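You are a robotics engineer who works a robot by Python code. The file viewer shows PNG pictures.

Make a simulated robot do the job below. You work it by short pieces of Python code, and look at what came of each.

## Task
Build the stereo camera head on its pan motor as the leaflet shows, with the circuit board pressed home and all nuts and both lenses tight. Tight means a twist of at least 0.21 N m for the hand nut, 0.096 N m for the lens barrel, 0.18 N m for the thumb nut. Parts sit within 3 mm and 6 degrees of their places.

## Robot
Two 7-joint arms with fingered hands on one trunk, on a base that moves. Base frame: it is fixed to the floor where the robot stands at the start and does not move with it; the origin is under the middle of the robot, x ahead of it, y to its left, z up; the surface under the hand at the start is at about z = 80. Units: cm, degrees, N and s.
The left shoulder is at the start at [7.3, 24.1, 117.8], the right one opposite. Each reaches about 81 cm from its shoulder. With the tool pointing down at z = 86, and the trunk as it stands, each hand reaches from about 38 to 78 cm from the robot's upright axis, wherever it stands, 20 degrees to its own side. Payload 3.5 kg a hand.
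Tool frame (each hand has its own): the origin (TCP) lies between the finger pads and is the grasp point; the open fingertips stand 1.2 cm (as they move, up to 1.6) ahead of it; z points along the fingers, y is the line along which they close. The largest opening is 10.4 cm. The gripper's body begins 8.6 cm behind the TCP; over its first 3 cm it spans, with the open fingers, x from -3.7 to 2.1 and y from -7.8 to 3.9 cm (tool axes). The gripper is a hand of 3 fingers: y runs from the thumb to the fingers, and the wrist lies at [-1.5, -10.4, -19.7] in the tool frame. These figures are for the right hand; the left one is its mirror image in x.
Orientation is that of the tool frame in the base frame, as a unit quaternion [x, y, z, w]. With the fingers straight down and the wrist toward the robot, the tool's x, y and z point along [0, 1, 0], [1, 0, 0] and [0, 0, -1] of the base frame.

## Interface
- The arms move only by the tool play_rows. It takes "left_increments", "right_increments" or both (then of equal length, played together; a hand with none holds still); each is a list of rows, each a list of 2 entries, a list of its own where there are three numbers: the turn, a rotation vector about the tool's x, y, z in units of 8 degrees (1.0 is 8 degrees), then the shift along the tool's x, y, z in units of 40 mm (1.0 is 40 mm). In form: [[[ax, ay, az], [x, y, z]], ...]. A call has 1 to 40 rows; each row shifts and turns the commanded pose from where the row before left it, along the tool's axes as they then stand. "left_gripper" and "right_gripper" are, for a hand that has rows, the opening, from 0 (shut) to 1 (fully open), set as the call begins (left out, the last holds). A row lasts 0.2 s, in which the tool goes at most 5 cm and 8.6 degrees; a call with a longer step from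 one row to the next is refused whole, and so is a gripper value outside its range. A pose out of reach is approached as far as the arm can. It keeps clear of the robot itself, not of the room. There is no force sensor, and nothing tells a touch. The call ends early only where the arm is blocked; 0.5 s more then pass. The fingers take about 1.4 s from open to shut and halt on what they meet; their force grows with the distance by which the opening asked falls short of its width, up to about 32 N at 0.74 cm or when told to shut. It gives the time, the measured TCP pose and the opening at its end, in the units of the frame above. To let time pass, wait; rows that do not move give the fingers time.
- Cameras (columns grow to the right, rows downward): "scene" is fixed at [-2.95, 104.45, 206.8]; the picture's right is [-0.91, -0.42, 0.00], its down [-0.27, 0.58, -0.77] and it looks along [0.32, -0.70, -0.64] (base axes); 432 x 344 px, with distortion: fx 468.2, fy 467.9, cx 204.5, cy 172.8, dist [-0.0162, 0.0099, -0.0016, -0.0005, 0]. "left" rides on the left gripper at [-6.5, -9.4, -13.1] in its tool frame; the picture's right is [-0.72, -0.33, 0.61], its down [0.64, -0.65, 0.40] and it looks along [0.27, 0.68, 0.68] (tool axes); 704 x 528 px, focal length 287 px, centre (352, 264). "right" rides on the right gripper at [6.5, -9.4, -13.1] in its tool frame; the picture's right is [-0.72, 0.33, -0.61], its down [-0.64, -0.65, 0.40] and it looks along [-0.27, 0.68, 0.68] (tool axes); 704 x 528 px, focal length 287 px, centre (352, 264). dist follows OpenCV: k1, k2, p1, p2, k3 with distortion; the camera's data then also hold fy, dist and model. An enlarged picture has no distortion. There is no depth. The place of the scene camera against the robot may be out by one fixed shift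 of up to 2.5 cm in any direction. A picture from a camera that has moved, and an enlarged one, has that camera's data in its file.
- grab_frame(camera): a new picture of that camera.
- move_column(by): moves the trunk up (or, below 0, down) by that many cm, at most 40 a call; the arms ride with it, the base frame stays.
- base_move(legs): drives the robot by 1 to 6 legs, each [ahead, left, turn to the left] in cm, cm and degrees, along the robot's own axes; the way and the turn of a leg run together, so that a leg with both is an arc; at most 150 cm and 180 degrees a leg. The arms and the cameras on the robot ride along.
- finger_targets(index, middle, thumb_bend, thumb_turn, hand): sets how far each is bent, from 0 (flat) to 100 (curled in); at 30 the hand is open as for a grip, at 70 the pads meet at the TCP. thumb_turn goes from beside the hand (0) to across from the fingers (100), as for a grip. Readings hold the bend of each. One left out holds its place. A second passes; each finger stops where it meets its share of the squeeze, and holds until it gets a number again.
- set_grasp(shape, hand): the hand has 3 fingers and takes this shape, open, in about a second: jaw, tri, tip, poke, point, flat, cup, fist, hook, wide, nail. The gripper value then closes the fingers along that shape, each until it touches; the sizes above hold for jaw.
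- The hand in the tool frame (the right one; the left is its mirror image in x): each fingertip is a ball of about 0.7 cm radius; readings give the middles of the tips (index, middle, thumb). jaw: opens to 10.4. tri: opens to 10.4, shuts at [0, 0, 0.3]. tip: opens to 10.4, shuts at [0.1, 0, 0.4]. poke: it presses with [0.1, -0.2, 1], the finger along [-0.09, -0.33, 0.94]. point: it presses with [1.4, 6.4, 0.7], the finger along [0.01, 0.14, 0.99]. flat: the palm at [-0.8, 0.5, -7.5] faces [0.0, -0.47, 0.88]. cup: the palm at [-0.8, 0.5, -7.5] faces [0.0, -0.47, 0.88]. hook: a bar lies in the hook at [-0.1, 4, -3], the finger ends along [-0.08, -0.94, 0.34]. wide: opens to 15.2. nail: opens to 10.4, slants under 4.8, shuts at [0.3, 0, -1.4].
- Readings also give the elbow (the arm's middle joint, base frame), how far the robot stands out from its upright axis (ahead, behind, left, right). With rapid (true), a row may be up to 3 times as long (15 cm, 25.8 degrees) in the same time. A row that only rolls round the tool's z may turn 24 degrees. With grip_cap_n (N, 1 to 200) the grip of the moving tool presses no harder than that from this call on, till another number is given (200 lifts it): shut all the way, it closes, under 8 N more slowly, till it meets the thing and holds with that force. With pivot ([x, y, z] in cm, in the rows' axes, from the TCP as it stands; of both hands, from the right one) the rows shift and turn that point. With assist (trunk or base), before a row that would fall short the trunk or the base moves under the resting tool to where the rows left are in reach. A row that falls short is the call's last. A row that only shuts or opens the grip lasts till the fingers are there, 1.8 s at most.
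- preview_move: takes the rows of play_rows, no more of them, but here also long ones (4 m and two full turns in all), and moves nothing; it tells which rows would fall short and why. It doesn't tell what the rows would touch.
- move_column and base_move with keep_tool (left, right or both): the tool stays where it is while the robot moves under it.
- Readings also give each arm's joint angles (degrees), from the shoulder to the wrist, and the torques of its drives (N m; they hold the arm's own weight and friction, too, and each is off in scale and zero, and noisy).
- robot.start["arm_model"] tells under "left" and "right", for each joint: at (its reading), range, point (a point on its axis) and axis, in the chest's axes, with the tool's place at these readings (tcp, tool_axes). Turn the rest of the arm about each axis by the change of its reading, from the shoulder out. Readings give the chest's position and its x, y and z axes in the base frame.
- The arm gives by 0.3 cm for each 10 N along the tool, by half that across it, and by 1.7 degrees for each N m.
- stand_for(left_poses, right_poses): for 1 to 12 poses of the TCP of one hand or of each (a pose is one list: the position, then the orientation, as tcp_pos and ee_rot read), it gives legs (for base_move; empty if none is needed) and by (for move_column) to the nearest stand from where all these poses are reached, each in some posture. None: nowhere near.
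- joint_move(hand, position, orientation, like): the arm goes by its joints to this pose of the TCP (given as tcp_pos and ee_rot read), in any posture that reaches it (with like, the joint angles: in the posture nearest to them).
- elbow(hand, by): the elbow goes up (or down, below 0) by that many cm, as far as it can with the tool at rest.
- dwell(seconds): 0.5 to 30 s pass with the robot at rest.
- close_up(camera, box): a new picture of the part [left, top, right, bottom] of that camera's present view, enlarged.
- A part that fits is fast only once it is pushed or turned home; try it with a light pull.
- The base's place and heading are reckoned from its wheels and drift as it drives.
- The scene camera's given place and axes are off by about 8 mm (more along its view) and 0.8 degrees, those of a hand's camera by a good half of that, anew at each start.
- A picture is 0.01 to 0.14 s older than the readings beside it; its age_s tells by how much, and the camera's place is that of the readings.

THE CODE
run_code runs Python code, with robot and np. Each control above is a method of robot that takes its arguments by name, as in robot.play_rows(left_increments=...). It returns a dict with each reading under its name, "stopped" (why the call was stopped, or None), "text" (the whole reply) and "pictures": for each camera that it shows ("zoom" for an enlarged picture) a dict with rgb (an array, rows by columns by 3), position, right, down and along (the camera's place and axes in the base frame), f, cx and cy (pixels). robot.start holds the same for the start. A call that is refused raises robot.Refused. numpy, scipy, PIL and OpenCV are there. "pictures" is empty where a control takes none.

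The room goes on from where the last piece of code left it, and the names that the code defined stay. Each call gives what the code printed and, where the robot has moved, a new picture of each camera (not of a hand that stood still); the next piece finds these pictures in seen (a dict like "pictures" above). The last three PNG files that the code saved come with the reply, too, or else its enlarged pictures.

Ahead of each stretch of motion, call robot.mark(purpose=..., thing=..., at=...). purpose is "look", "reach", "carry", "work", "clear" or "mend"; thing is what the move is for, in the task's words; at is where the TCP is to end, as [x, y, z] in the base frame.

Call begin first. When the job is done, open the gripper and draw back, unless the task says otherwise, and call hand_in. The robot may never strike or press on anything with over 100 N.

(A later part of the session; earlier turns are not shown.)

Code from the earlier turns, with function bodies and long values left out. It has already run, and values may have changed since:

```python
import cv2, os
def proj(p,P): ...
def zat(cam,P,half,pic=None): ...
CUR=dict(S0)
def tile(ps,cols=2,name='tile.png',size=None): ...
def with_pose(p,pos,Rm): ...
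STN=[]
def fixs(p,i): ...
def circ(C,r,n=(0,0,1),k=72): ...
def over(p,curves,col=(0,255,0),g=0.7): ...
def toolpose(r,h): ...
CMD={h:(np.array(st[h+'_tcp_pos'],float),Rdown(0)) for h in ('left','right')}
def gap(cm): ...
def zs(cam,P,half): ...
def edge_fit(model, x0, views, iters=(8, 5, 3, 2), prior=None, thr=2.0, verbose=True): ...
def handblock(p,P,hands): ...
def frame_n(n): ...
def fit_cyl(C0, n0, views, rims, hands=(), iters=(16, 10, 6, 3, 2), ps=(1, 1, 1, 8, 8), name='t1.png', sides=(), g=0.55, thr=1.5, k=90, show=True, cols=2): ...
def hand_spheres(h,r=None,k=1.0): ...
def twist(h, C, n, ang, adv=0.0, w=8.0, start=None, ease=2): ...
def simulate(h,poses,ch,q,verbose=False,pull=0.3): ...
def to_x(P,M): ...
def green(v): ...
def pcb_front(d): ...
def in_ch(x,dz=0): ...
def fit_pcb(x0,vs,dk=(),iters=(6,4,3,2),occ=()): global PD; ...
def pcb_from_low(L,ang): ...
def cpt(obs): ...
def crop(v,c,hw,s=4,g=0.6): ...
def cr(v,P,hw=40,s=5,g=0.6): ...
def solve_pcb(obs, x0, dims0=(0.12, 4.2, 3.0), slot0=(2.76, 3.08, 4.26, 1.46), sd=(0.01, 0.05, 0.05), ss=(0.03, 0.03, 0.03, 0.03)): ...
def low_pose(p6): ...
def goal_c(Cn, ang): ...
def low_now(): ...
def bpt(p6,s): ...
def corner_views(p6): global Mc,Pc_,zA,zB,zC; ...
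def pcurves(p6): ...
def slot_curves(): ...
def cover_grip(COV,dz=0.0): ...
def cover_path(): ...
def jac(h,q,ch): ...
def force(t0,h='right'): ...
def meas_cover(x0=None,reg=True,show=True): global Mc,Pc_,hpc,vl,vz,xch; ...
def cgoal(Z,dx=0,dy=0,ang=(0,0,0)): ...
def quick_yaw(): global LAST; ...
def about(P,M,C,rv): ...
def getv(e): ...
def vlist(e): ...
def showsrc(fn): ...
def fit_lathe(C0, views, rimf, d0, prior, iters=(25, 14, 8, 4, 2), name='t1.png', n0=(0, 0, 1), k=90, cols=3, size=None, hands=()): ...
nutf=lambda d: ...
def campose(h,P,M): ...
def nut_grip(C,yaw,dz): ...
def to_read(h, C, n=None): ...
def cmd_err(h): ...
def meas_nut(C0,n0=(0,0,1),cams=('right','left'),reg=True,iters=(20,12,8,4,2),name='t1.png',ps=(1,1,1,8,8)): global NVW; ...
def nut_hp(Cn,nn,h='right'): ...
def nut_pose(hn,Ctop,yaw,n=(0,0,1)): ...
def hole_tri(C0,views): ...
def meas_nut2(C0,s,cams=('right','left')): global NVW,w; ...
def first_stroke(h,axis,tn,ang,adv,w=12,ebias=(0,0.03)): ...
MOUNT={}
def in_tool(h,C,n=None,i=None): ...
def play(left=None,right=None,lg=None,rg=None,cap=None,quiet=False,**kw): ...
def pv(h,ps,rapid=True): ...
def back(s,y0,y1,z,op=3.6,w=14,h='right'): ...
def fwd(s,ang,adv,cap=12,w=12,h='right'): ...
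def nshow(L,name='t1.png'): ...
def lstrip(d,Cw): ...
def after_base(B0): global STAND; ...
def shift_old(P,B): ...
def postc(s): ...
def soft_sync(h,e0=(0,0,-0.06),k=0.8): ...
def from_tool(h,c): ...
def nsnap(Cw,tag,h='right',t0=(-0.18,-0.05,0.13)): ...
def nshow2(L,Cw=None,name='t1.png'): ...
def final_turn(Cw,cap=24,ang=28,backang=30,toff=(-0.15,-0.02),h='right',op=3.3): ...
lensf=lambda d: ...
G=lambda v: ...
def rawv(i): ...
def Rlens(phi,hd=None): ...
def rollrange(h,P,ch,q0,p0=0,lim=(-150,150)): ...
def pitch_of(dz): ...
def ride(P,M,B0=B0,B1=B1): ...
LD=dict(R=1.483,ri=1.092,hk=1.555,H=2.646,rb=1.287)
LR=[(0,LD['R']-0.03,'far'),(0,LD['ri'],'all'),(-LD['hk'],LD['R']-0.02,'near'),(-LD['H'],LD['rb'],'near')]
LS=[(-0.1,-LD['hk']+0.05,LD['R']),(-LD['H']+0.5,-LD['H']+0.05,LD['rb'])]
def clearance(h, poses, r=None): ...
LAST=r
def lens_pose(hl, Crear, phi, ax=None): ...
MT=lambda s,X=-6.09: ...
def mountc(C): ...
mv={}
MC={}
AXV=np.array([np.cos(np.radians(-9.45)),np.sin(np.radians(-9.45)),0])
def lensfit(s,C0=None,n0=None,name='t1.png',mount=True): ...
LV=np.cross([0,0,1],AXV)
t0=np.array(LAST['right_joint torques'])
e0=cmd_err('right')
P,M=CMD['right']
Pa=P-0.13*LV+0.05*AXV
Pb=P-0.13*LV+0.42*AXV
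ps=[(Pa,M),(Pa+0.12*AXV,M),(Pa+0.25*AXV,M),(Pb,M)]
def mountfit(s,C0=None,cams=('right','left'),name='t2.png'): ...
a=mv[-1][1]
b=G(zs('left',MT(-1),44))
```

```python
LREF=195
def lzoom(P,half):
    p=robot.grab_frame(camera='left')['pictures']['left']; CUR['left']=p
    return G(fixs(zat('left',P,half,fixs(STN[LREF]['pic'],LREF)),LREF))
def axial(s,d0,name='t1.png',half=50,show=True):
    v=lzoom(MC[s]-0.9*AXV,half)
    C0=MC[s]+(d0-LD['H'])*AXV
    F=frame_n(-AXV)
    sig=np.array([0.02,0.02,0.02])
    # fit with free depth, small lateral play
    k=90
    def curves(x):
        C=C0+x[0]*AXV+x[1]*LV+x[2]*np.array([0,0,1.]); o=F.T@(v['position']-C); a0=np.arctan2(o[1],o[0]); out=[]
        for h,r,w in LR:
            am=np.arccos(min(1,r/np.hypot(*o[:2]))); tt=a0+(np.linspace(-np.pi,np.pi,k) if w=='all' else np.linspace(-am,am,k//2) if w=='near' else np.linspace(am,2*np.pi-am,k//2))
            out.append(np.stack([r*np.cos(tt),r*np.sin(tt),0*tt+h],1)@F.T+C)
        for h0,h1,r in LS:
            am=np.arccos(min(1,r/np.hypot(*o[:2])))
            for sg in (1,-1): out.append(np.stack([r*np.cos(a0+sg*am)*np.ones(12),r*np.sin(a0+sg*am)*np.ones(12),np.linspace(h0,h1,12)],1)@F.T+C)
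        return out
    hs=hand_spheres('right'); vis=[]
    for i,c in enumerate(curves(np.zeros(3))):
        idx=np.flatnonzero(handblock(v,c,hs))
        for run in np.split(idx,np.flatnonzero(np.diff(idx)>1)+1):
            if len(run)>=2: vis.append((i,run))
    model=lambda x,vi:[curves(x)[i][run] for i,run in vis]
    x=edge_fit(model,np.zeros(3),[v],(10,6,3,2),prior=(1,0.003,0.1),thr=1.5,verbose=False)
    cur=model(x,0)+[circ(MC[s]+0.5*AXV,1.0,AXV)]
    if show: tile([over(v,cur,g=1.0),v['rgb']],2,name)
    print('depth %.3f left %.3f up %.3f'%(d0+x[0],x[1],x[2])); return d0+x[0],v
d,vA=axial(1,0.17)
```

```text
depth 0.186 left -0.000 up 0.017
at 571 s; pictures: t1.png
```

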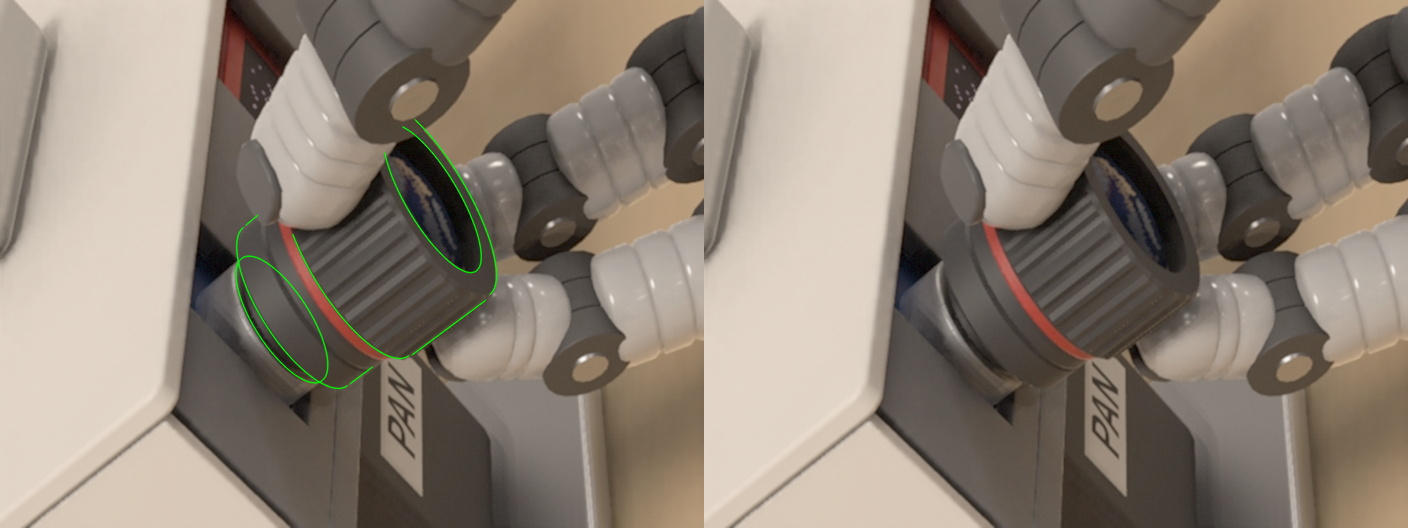

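```python
def phi_of(M):
    x=Rlens(0).T@M[:,0]; return np.degrees(np.arctan2(x[1],x[0]))
P,M=CMD['right']; print(phi_of(M))
Cc=P+M@np.array([-0.22,-0.13,0])
ps=twist('right',Cc,AXV,78-phi_of(M),adv=0.12,w=10)
ok,t=pv('right',ps); print(ok,t, clearance('right',ps), [round((p+m@np.array([6.5,-9.4,-13.1]))[2],1) for p,m in ps][-1])
assert ok
robot.mark(purpose='work',thing='lens',at=[float(a) for a in ps[-1][0]])
play(right=ps)
print(force(t0), cmd_err('right')-e0, LAST['right_fingertips'])
d,vB=axial(1,0.28)
```

```text
-30.002488634510087
True every row is in reach
right fingertips at the last pose, as now bent (base frame): [[42.6, -0.2, 88.6], [42.7, 0.1, 90.3], [42.0, -3.6, 90.1]] [0.9 0.9 0.9 0.9 0.9 0.8 0.8 0.8 0.8 0.8 0.8 0.8 0.8] 85.4
right t 573.9 P [42.   -1.61 89.53] err [ 0.05 -0.16 -0.24] ang [-0.45  0.21  0.24] gap 2.07 q [45, 39, -90, 93, -65, -41, 23] stop None
[-17.1  -8.9   8.3] [ 0.143 -0.055 -0.09 ] [[0.56, 1.63, 0.37], [-1.11, 1.63, 0.39], [0.02, -2.08, 0.27]]
depth 0.230 left -0.000 up 0.005
at 574 s; pictures: scene, right, t1.png
```

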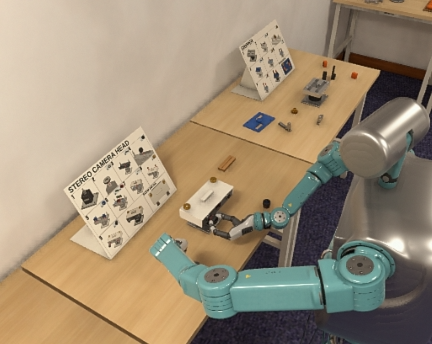

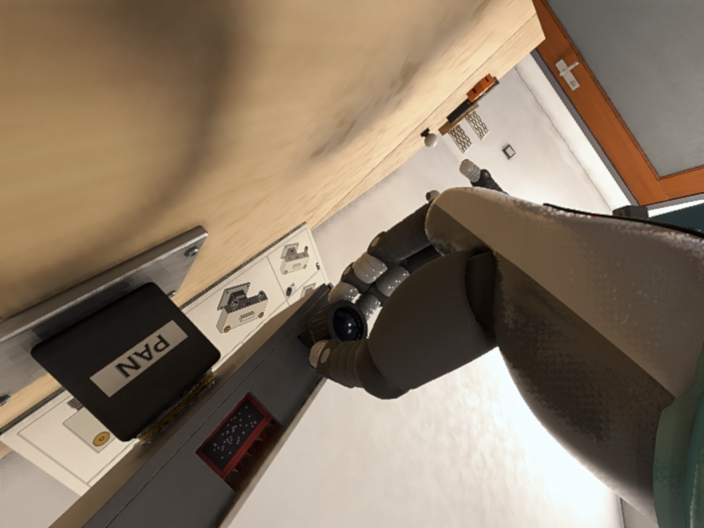

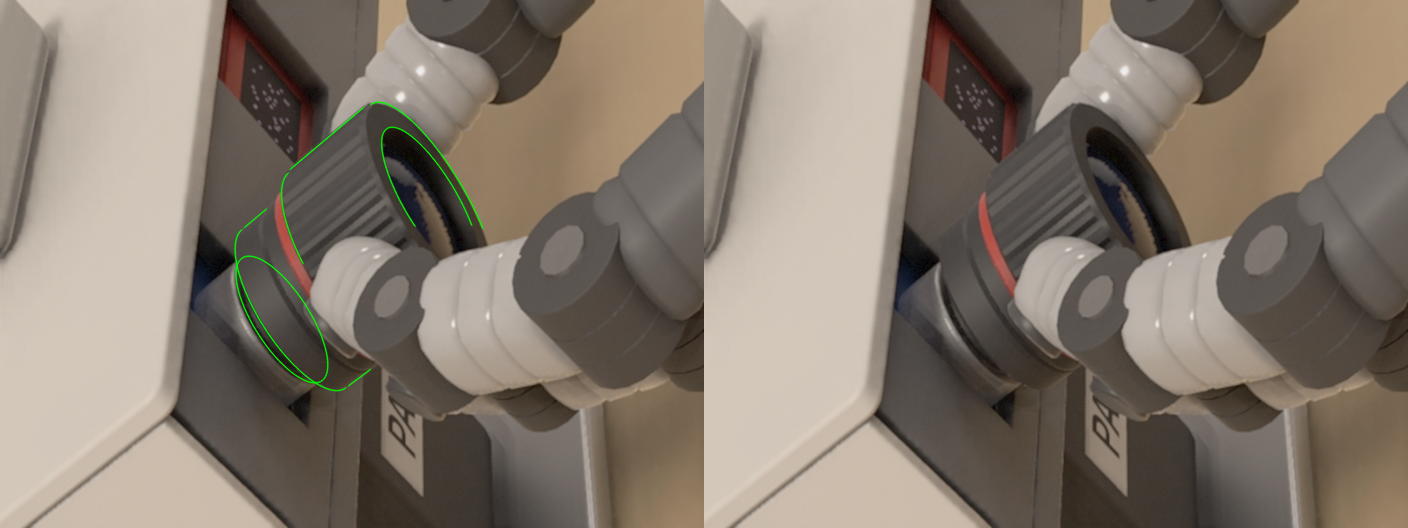

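```python
P,M=CMD['right']; t1=np.array(LAST['right_joint torques']); e1=cmd_err('right'); Pm0=toolpose(LAST,'right')[0]
play(right=[(P-0.12*AXV,M),(P-0.24*AXV,M)])
print(force(t1), cmd_err('right')-e1, (toolpose(LAST,'right')[0]-Pm0)@AXV, LAST['right_fingertips'])
d,vC=axial(1,0.2)
```

```text
right t 574.7 P [41.82 -1.56 89.58] err [ 0.1  -0.15 -0.19] ang [-0.37  0.19  0.16] gap 2.1 q [45, 39, -90, 93, -65, -41, 23] stop None
[-3.6 -0.7  0.8] [0.057 0.011 0.05 ] -0.18576660862021205 [[0.65, 1.63, 0.36], [-1.11, 1.63, 0.39], [0.09, -2.07, 0.26]]
depth 0.200 left -0.000 up -0.087
at 575 s; pictures: scene, t1.png
```

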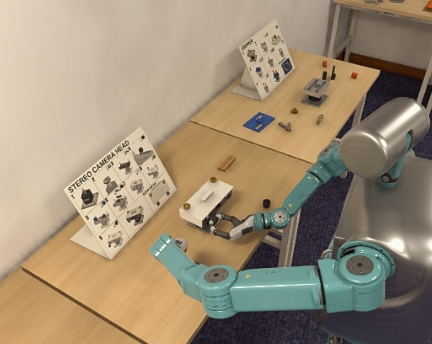

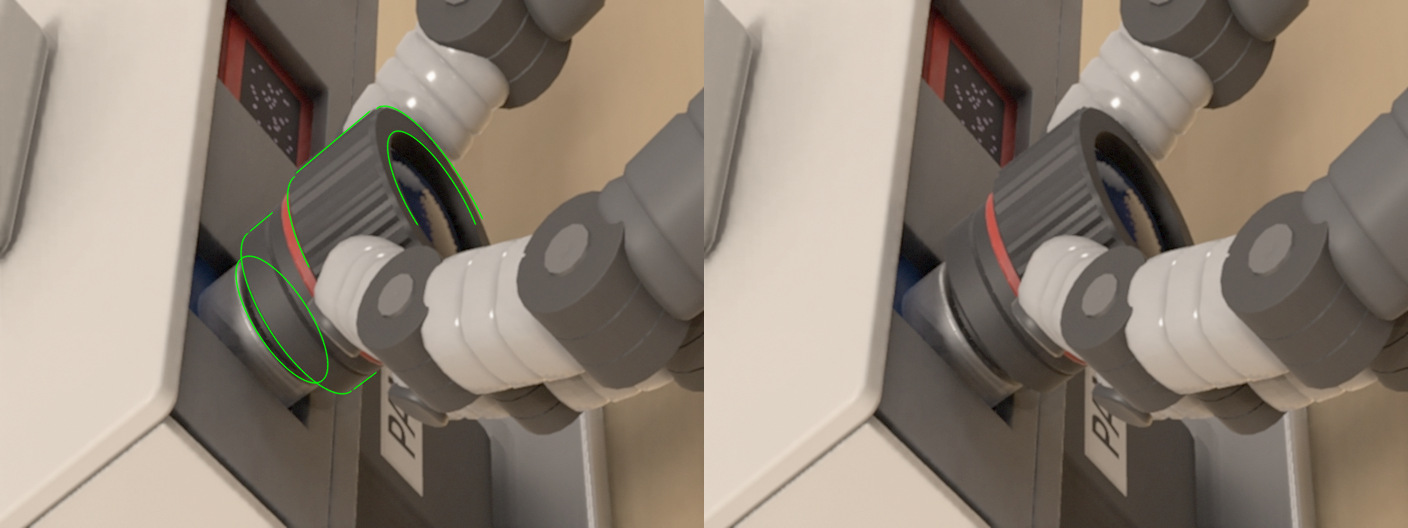

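```python
def shift(a,b,box):
    x0,y0,x1,y1=box; A=cv2.cvtColor(a['rgb'],cv2.COLOR_RGB2GRAY).astype(np.float32); B=cv2.cvtColor(b['rgb'],cv2.COLOR_RGB2GRAY).astype(np.float32)
    T=A[y0:y1,x0:x1]; m=14; r=cv2.matchTemplate(B[y0-m:y1+m,x0-m:x1+m],T,cv2.TM_CCOEFF_NORMED); r=cv2.resize(r,None,fx=10,fy=10,interpolation=cv2.INTER_CUBIC); j,i=np.unravel_index(r.argmax(),r.shape)
    return round((i+.5)/10-.5-m,1),round((j+.5)/10-.5-m,1),round(float(r.max()),2)
for nm,box in (('collar',(200,275,240,330)),('lens rear',(240,255,290,340)),('ring',(268,185,305,250)),('cover',(140,380,200,440)),('red',(235,40,320,130))):
    print(nm,shift(vB,vC,box))
print(proj(vB,MC[1]-0.1*AXV)-proj(vB,MC[1]))
tile([cv2.resize(v['rgb'][150:450,160:460],(750,750),interpolation=cv2.INTER_CUBIC) for v in (vB,vC)],2,'t1.png')
```

```text
collar (np.float64(4.1), np.float64(-0.7), 0.96)
lens rear (np.float64(4.6), np.float64(1.4), 0.97)
ring (np.float64(6.4), np.float64(-0.8), 0.95)
cover (np.float64(-0.7), np.float64(0.4), 1.0)
red (np.float64(-0.6), np.float64(-0.1), 0.99)
[ 4.945 -3.909]
at 575 s; pictures: t1.png
```

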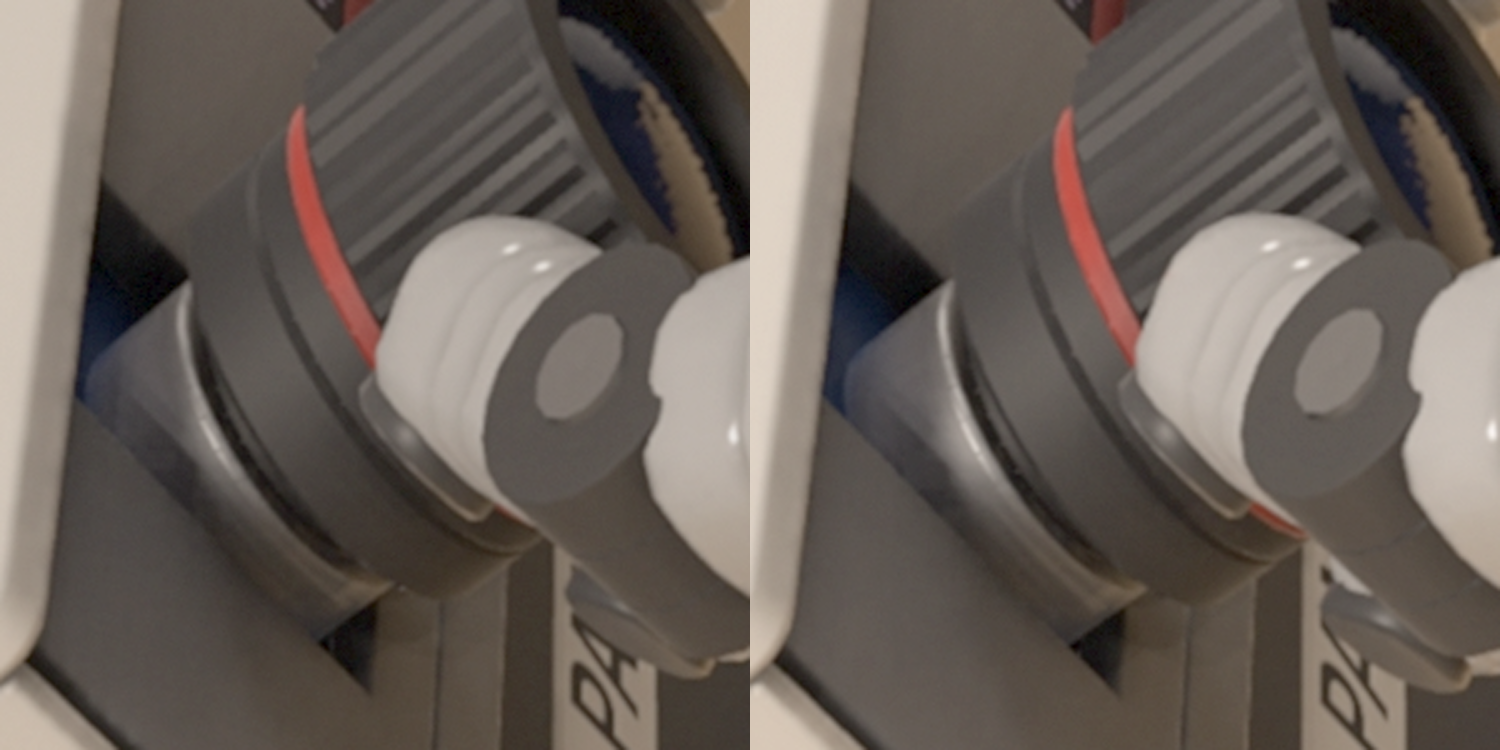

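```python
B=np.stack([AXV,LV,[0,0,1]],0)
P1=np.array([41.81,-1.84,89.83]); M1=Rlens(-30); P2=np.array([42.0,-1.61,89.53]); M2=Rlens(78)
A=(B@(M1-M2))[1:,:2]; b=(B@(P2-P1))[1:]; c=np.linalg.solve(A,b); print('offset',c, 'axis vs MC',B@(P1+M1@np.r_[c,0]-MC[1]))
print('with -0.22,-0.13:',B@(P1+M1@np.array([-.22,-.13,0])-MC[1]),B@(P2+M2@np.array([-.22,-.13,0])-MC[1]))
P,M=CMD['right']; Cc=P+M@np.array([-0.2,-0.12,0])
for a in (-115,-125):
    ps=twist('right',Cc,AXV,a-phi_of(M),w=14); print(a,len(ps),pv('right',ps))
    Pq,Mq=ps[-1]; Pm,Mm=toolpose(LAST,'right')
    S=[(Pq+Mq@Mm.T@(c_-Pm),rr) for c_,rr in hand_spheres('right')]
    print(min((c_[2]-rr) for c_,rr in S if c_[0]>25), Pq+Mq@np.array([-1.5,-10.4,-19.7]), Pq+Mq@np.array([-3.7,-7.8,-11.6]))
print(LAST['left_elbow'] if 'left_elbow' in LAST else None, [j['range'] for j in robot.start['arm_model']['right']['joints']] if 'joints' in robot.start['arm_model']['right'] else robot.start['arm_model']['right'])
showsrc(back); showsrc(fwd); showsrc(final_turn); showsrc(simulate)
```

```text
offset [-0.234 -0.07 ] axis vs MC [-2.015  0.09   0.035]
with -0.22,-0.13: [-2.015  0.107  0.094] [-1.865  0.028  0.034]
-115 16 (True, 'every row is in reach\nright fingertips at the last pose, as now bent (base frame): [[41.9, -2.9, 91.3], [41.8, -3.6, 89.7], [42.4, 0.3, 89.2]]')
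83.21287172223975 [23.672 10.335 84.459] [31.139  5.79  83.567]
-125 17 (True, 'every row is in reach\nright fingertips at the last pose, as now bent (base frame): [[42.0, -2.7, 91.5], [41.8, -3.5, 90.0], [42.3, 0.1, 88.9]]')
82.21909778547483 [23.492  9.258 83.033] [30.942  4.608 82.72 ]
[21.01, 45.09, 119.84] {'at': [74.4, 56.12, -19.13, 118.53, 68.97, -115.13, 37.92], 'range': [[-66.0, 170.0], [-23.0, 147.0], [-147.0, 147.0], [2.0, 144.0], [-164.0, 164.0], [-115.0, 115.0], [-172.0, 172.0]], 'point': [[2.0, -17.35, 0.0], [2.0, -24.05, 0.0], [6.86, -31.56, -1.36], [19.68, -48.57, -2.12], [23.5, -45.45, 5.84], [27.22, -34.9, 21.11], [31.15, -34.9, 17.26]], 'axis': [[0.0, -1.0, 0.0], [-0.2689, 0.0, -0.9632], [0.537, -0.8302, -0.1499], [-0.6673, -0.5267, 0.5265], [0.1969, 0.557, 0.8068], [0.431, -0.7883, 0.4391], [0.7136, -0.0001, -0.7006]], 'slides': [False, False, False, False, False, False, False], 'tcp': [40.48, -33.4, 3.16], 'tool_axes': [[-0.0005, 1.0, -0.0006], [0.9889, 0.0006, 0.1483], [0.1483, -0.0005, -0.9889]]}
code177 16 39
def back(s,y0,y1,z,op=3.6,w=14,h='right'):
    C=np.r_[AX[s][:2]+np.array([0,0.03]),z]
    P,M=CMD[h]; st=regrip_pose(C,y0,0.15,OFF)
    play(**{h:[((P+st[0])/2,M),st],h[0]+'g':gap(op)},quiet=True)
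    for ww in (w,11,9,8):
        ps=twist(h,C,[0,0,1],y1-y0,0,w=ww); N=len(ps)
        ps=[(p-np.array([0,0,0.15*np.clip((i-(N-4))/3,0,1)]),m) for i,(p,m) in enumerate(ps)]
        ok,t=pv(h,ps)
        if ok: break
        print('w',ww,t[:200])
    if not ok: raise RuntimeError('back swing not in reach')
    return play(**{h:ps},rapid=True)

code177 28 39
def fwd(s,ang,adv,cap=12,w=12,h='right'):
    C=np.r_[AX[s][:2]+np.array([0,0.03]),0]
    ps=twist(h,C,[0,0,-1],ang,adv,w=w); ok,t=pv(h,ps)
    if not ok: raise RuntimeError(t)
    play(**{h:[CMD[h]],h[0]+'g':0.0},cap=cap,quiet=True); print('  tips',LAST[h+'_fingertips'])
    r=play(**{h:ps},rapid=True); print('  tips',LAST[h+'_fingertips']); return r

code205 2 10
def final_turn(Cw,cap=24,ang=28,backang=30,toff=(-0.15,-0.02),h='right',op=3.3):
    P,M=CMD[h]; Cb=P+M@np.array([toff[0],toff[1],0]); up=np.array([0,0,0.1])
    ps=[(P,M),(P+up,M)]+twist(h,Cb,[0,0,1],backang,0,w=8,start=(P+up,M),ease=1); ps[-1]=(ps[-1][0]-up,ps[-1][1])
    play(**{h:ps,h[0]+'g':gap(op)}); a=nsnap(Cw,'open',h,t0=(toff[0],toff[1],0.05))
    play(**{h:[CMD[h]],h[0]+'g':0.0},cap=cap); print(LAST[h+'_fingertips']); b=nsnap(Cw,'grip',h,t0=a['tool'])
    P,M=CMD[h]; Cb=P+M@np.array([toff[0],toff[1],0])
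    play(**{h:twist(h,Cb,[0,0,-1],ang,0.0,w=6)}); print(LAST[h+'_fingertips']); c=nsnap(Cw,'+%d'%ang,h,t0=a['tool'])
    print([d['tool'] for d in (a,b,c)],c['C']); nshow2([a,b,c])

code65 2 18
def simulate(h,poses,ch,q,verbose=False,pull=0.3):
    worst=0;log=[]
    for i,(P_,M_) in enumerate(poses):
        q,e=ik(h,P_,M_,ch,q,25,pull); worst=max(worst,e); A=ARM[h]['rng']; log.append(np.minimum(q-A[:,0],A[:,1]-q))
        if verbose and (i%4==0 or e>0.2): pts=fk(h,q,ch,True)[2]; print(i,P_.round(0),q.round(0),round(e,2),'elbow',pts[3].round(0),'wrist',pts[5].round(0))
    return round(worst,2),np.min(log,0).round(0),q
at 575 s; pictures: scene
```

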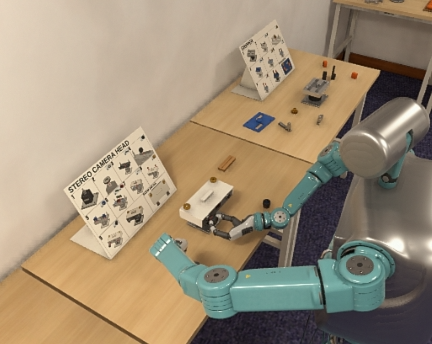

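```python
RO={1:np.array([0,0.06,0.05]),-1:np.array([0,0.06,0.05])}; TO=np.array([-0.2,-0.08,0])
def lpose(s,phi,d):
    M=Rlens(phi); return MC[s]+B.T@RO[s]+(d-2.15)*AXV-M@TO,M
def lback(s,phi1,d,op=4.2,w=14,h='right'):
    P,M=CMD[h]; phi0=phi_of(M)
    play(**{h:[(P,M)],h[0]+'g':gap(op)},quiet=True); soft_sync(h,e0=(0,0,0))
    st=lpose(s,phi0,d-0.1); C=MC[s]+B.T@RO[s]; dP=CMD[h][0]-st[0]
    for ww in (w,11,9,8):
        ps=twist(h,C,AXV,phi1-phi0,0,w=ww,start=st); N=len(ps)
        ps=[(p+dP*max(0,1-(i+1)/3)+0.1*AXV*np.clip((i-(N-4))/3,0,1),m) for i,(p,m) in enumerate(ps)]
        ok,t=pv(h,ps)
        if ok: break
        print('w',ww,t[:200])
    if not ok: raise RuntimeError('back swing not in reach')
    r=play(**{h:ps},rapid=True); return r
def lfwd(s,phi1,adv,cap=12,w=12,h='right'):
    C=MC[s]+B.T@RO[s]; phi0=phi_of(CMD[h][1])
    ps=twist(h,C,AXV,phi1-phi0,adv,w=w); ok,t=pv(h,ps)
    if not ok: raise RuntimeError(t)
    play(**{h:[CMD[h]],h[0]+'g':0.0},cap=cap,quiet=True); print('  tips',LAST[h+'_fingertips'])
    r=play(**{h:ps},rapid=True); print('  tips',LAST[h+'_fingertips']); return r
print(CMD['right'][0],lpose(1,78,0.2)[0],toolpose(LAST,'right')[0])
robot.mark(purpose='work',thing='lens',at=[float(a) for a in lpose(1,-115,0.22)[0]])
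lback(1,-115,0.22)
d,vD=axial(1,0.21)
print(B@(toolpose(LAST,'right')[0]-lpose(1,-115,0.22)[0]))
```

```text
[41.717 -1.409 89.768] [41.914 -1.609 89.576] [41.82 -1.56 89.58]
right t 579.7 P [41.92 -1.67 89.96] err [-0.01 -0.03 -0.04] ang [-0.32  0.14 -0.17] gap 3.9 q [48, -11, -119, 28, -16, -109, -156] stop None
depth 0.218 left 0.000 up 0.016
[-0.004 -0.035 -0.044]
at 580 s; pictures: scene, right, t1.png
```

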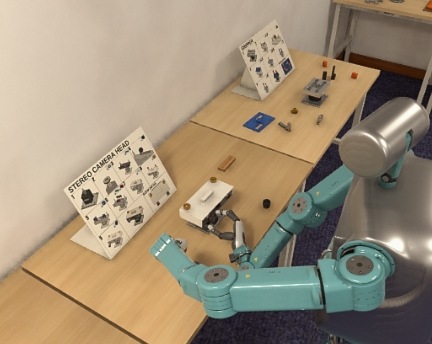

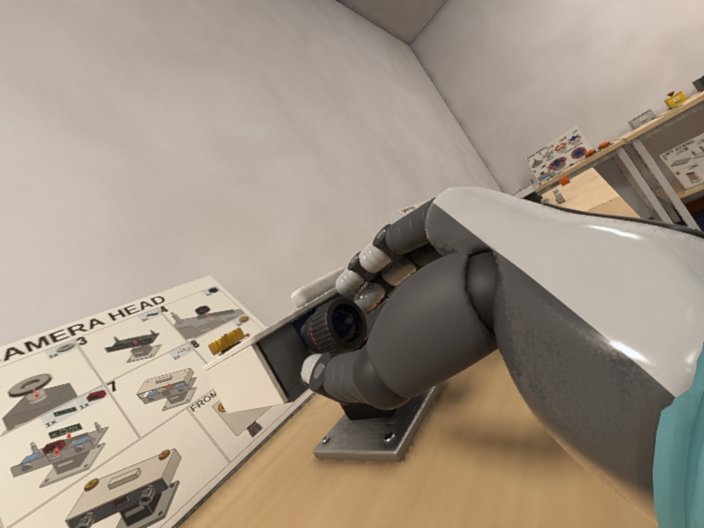

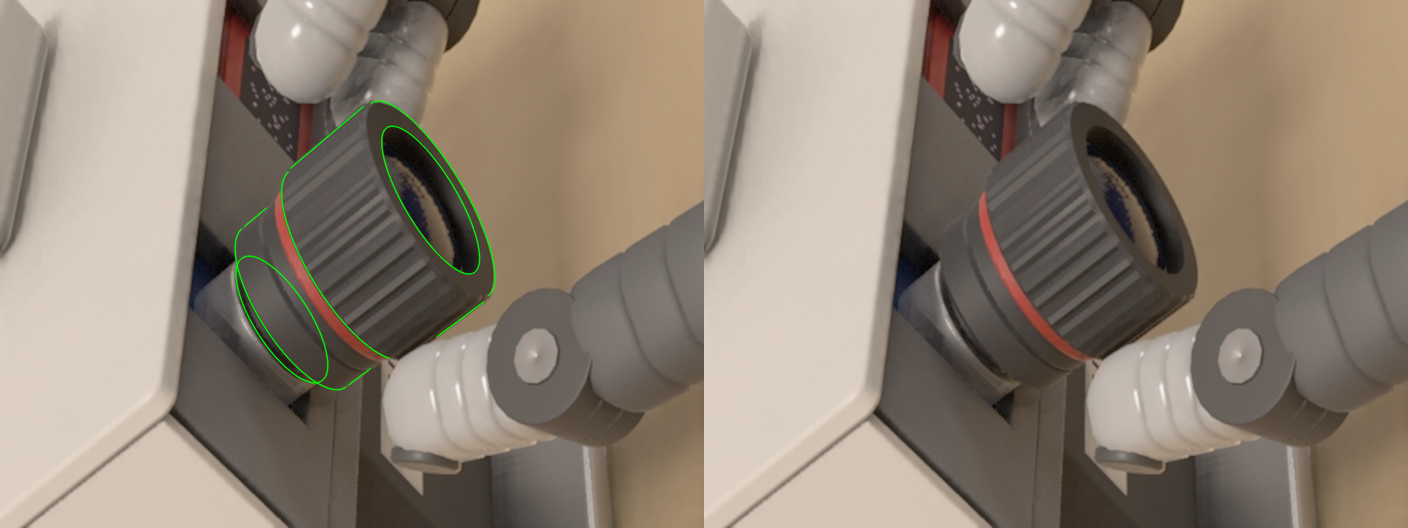

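```python
def intool(h='right',c0=(-0.2,-0.1,-0.4),name='t2.png',show=True):
    p=robot.grab_frame(camera=h)['pictures'][h]; CUR[h]=p
    Pm,Mm=toolpose(LAST,h); p0,R0=MOUNT[h]
    base=with_pose(p,Pm+Mm@p0,Mm@R0); C0=Pm+Mm@np.array(c0)
    v=G(with_pose(zat(h,C0+1.0*Mm[:,2],59,base),Pm+Mm@p0,Mm@R0))
    C,n=fit_cyl(C0,-AXV,[v],LR,hand_spheres(h),sides=LS,g=1.0,name=name,ps=(1,1,1,0.3,0.3),show=show,cols=1)
    print('in tool',(Mm.T@(C-Pm)).round(3)); return dict(v=v,C=C,n=n,M=Mm,P=Pm)
a=intool()
robot.mark(purpose='work',thing='lens',at=[float(a_) for a_ in lpose(1,78,0.27)[0]])
lfwd(1,78,0.05)
d,vE=axial(1,0.27)
b=intool(name='t3.png')
```

```text
cyl [41.491 -1.571 89.824] n [-0.986  0.165 -0.005] tilt 0.3
in tool [-0.113 -0.081 -0.439]
  tips [[0.69, 1.52, 0.47], [-1.09, 1.55, 0.37], [0.02, -2.15, 0.29]]
right t 585.1 P [41.88 -1.62 89.61] err [-0.1   0.    0.03] ang [-0.52  0.29  0.01] gap 1.93 q [7, 20, -31, 93, -28, -4, -54] stop None
  tips [[0.53, 1.5, 0.49], [-1.09, 1.55, 0.37], [0.0, -2.13, 0.29]]
depth 0.243 left -0.000 up -0.030
cyl [41.37  -1.712 89.859] n [-0.988  0.155 -0.018] tilt 1.2
in tool [-0.203 -0.223 -0.49 ]
at 585 s; pictures: scene, right, t2.png, t1.png, t3.png
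```

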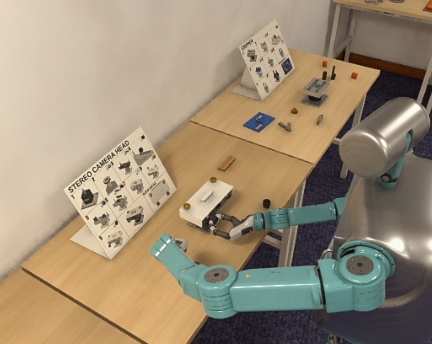

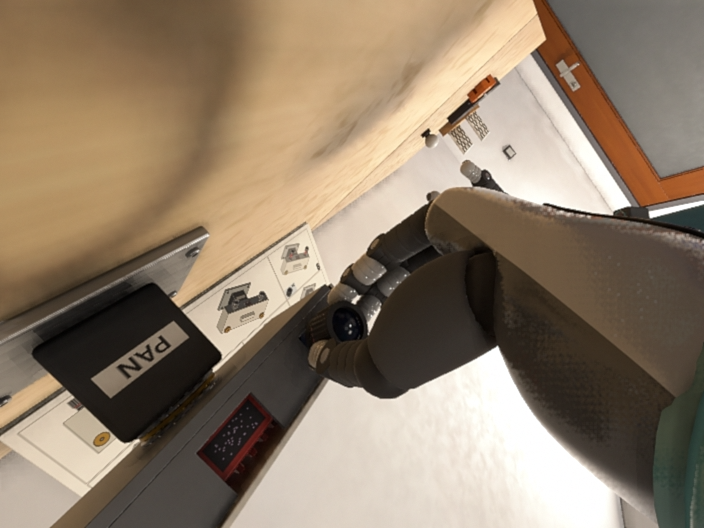

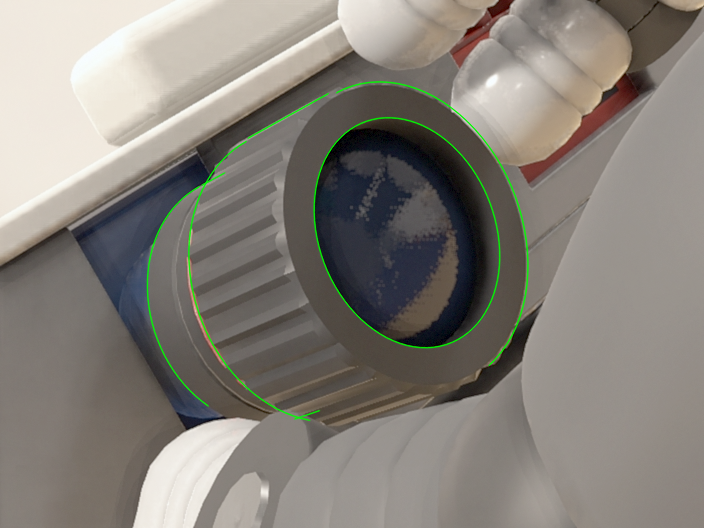

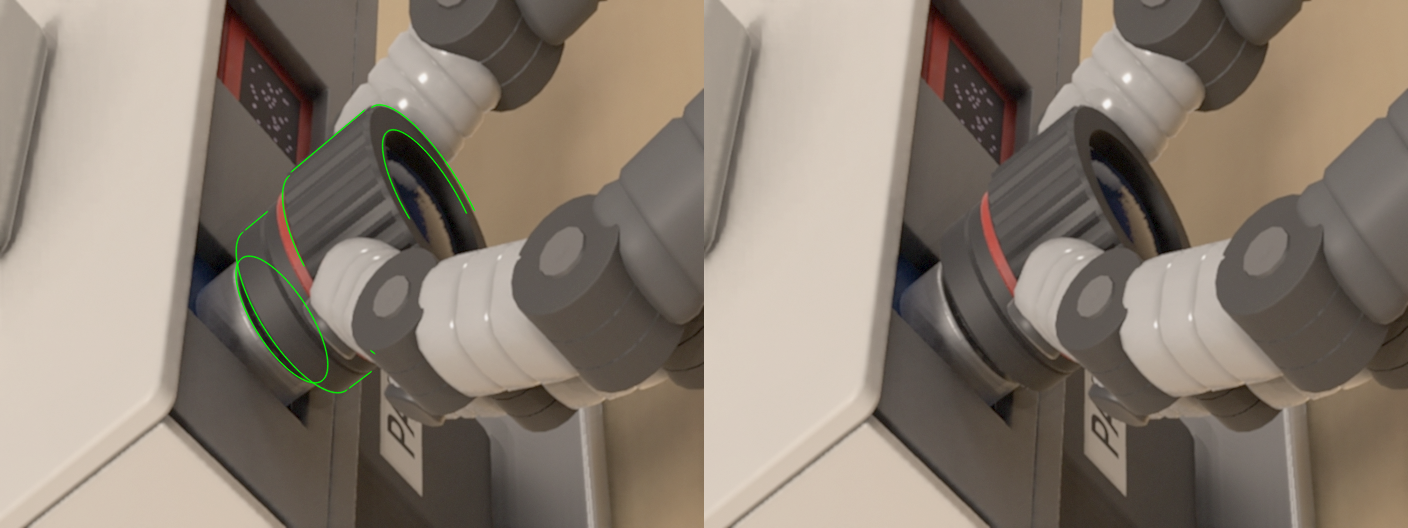

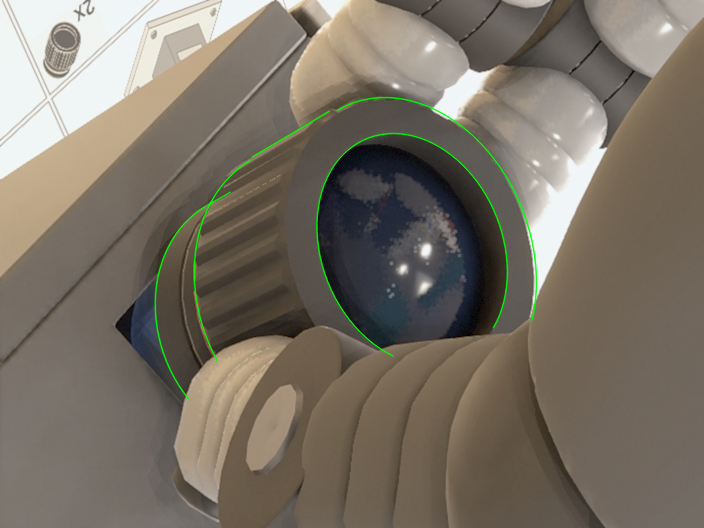

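```python
print(LAST['right_elbow'])
TO=np.array([-0.22,-0.1,0]); dl=[0.218]; turned=108+193
def cycle(s,dguess,cap=12,adv=0.04,p0=-115,p1=78):
    global turned
    robot.mark(purpose='work',thing='lens',at=[float(a_) for a_ in lpose(s,p1,dguess)[0]])
    lback(s,p0,dguess); d,v=axial(s,dguess); dl.append(round(d,3)); print('  turned',turned,'elbow',LAST['right_elbow'])
    lfwd(s,p1,adv,cap=cap); turned+=p1-p0; print('  elbow',LAST['right_elbow'])
    return d
d=cycle(1,0.25); d=cycle(1,d+0.035); print(dl)
```

```text
[-3.49, -21.09, 98.32]
right t 590.3 P [42.01 -1.63 90.04] err [0.05 0.02 0.01] ang [-0.48  0.12 -0.33] gap 4.1 q [43, -10, -98, 27, -39, -106, -161] stop None
depth 0.277 left 0.000 up 0.040
  turned 301 elbow [10.55, -4.1, 103.68]
  tips [[0.75, 1.89, 0.37], [-1.09, 1.74, 0.42], [0.01, -1.87, 0.32]]
right t 596.1 P [41.96 -1.58 89.56] err [-0.05  0.03  0.01] ang [-0.55 -0.12  0.05] gap 2.09 q [7, 19, -30, 93, -20, -3, -62] stop None
  tips [[0.56, 1.73, 0.37], [-1.09, 1.74, 0.42], [0.09, -2.07, 0.27]]
  elbow [-3.31, -21.06, 98.1]
right t 601.0 P [41.96 -1.51 90.21] err [-0.06  0.15  0.18] ang [-0.63  0.4  -0.23] gap 4.17 q [44, -9, -100, 30, -36, -107, -162] stop None
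depth 0.365 left 0.000 up 0.013
  turned 494 elbow [10.55, -4.71, 103.83]
  tips [[0.57, 1.41, 0.36], [-1.1, 1.8, 0.4], [0.01, -2.36, 0.28]]
right t 606.6 P [42.19 -1.61 89.56] err [0.12 0.01 0.01] ang [-0.43  0.5  -0.27] gap 2.01 q [7, 20, -30, 93, -20, -4, -61] stop None
  tips [[0.61, 1.58, 0.42], [-1.16, 1.68, 0.31], [0.12, -2.01, 0.32]]
  elbow [-3.37, -20.66, 98.4]
[0.218, np.float64(0.277), np.float64(0.365)]
at 607 s; pictures: scene, t1.png
```

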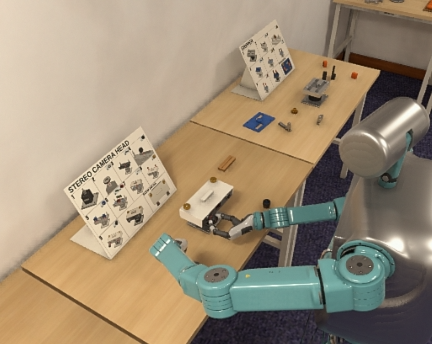

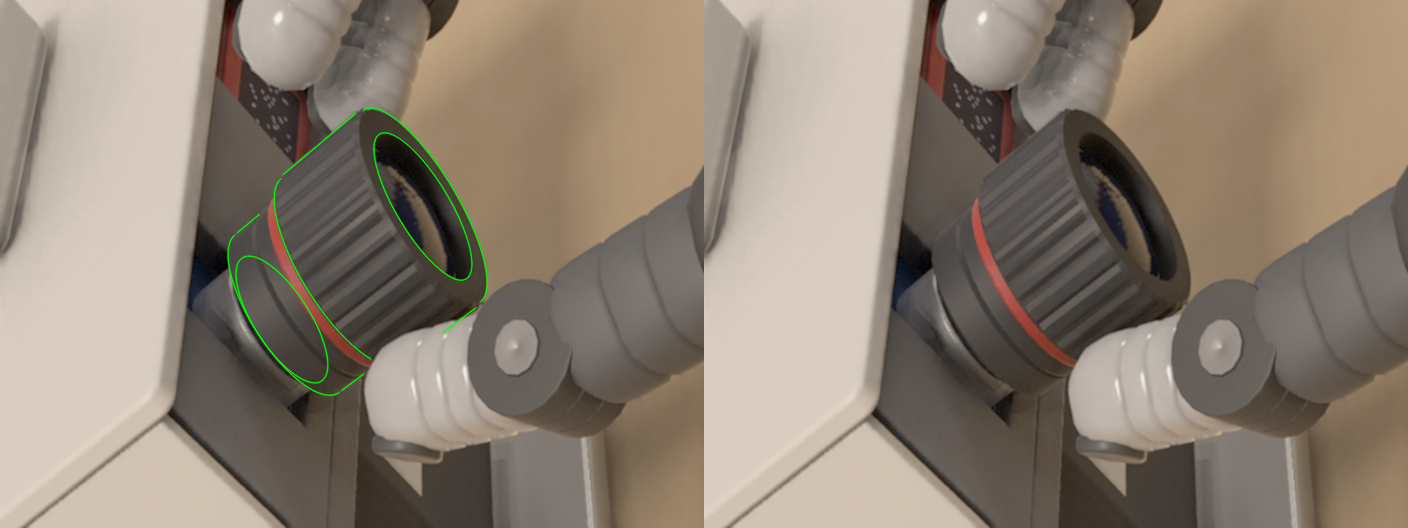

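```python
robot.mark(purpose='work',thing='lens',at=[float(a_) for a_ in lpose(1,-115,0.44)[0]])
lback(1,-115,0.44); d,v=axial(1,0.44); dl.append(round(d,3))
a=intool()
```

```text
right t 611.6 P [42.16 -1.73 90.07] err [ 0.01 -0.05  0.04] ang [-0.72  0.47 -0.33] gap 4.12 q [44, -9, -102, 29, -35, -107, -161] stop None
depth 0.307 left -0.001 up 0.063
cyl [41.548 -1.61  89.748] n [-0.989  0.146 -0.003] tilt 1.1
in tool [-0.287 -0.154 -0.622]
at 612 s; pictures: scene, right, t1.png, t2.png
```

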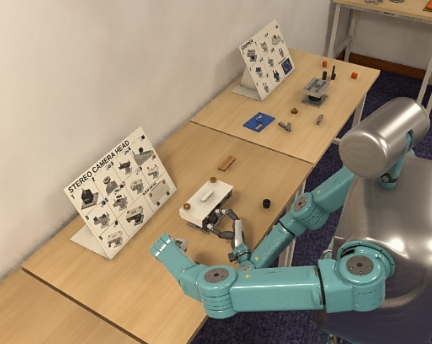

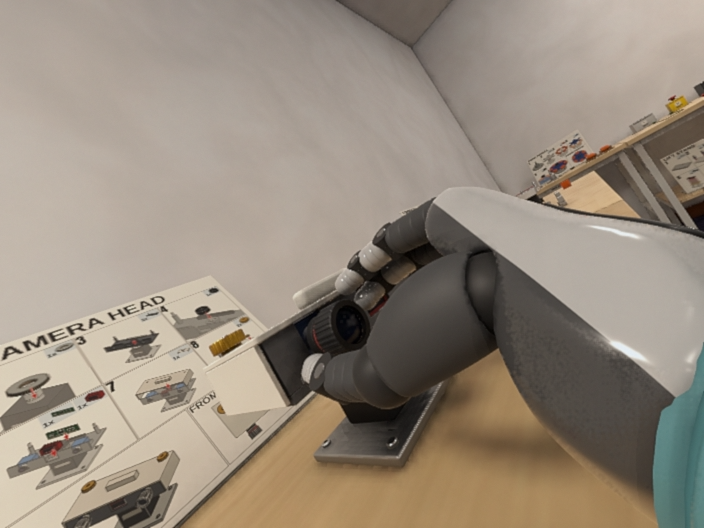

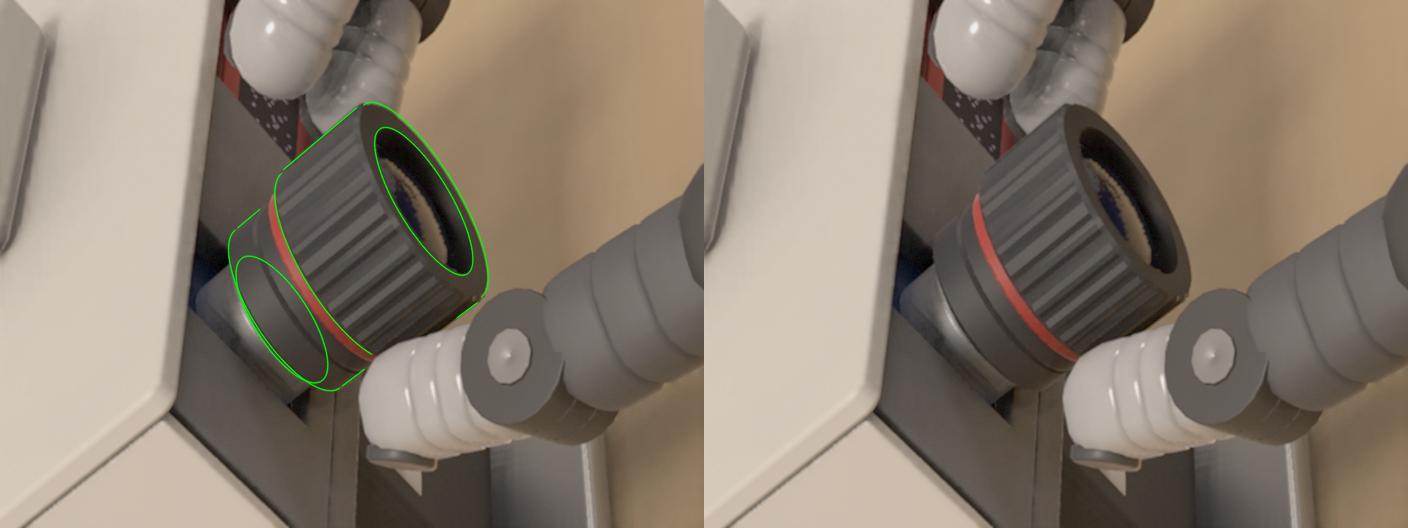

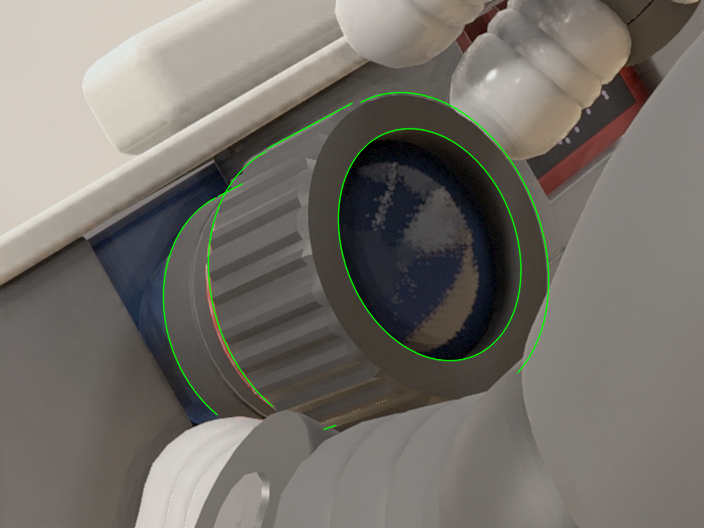

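```python
vF=v
for nm,box in (('collar rear',(190,268,222,325)),('lens rear',(228,225,270,300)),('cover',(140,380,200,440))):
    print(nm,shift(vD,vF,box))
tile([cv2.resize(w['rgb'][200:420,170:390],(660,660),interpolation=cv2.INTER_CUBIC) for w in (vD,vF)],2,'t1.png')
```

```text
collar rear (np.float64(-0.6), np.float64(-1.3), 0.98)
lens rear (np.float64(-3.8), np.float64(0.4), 0.5)
cover (np.float64(-0.4), np.float64(-0.8), 1.0)
at 612 s; pictures: t1.png
```

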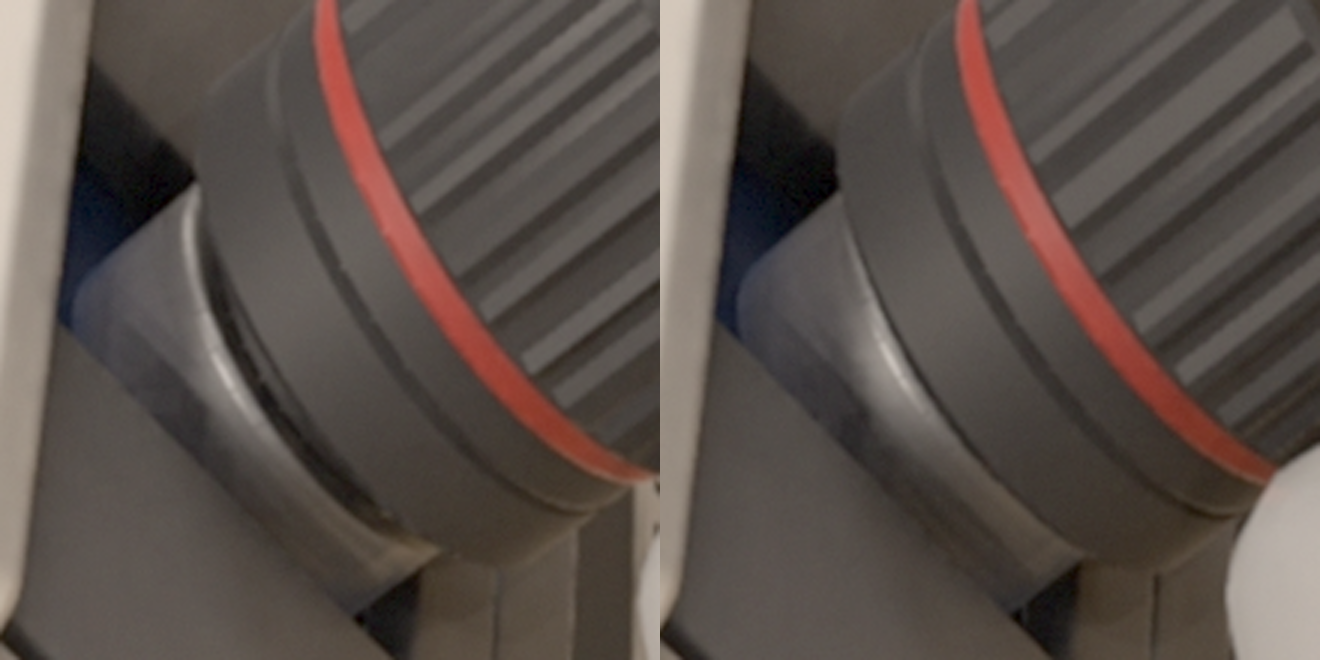

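```python
lfwd(1,78,0.0); turned+=193
print(LAST['right_joint torques'])
d=cycle(1,0.36,adv=0.03); print(LAST['right_joint torques'],turned)
b=intool()
```

```text
tips [[0.58, 1.63, 0.37], [-1.09, 1.8, 0.44], [0.11, -2.14, 0.27]]
right t 617.2 P [42.26 -1.62 89.57] err [0.11 0.01 0.02] ang [-0.7   0.12 -0.14] gap 1.97 q [8, 19, -30, 93, -17, -4, -64] stop None
  tips [[0.58, 1.63, 0.37], [-1.09, 1.8, 0.44], [0.08, -1.94, 0.27]]
[10.84, 1.17, 3.88, 8.06, -0.2, 1.93, -0.21]
right t 622.1 P [41.88 -1.52 89.98] err [-0.19  0.15 -0.05] ang [-0.9   0.29 -0.45] gap 4.15 q [43, -10, -99, 28, -38, -106, -162] stop None
depth 0.404 left 0.000 up 0.034
  turned 880 elbow [10.34, -4.38, 103.63]
  tips [[0.67, 1.73, 0.46], [-1.12, 1.92, 0.37], [-0.06, -1.92, 0.27]]
right t 628.0 P [42.11 -1.66 89.56] err [ 0.01 -0.04  0.01] ang [-0.85  0.34 -0.49] gap 2.19 q [7, 19, -30, 93, -20, -5, -62] stop None
  tips [[0.58, 1.75, 0.3], [-1.2, 1.81, 0.41], [-0.25, -1.94, 0.21]]
  elbow [-3.55, -20.56, 97.95]
[8.82, -0.45, 2.06, 7.65, -0.03, 2.1, -0.05] 1073
cyl [41.755 -1.514 89.893] n [-0.983  0.182  0.003] tilt 1.0
in tool [-0.342  0.007 -0.375]
at 628 s; pictures: scene, right, t1.png, t2.png
```

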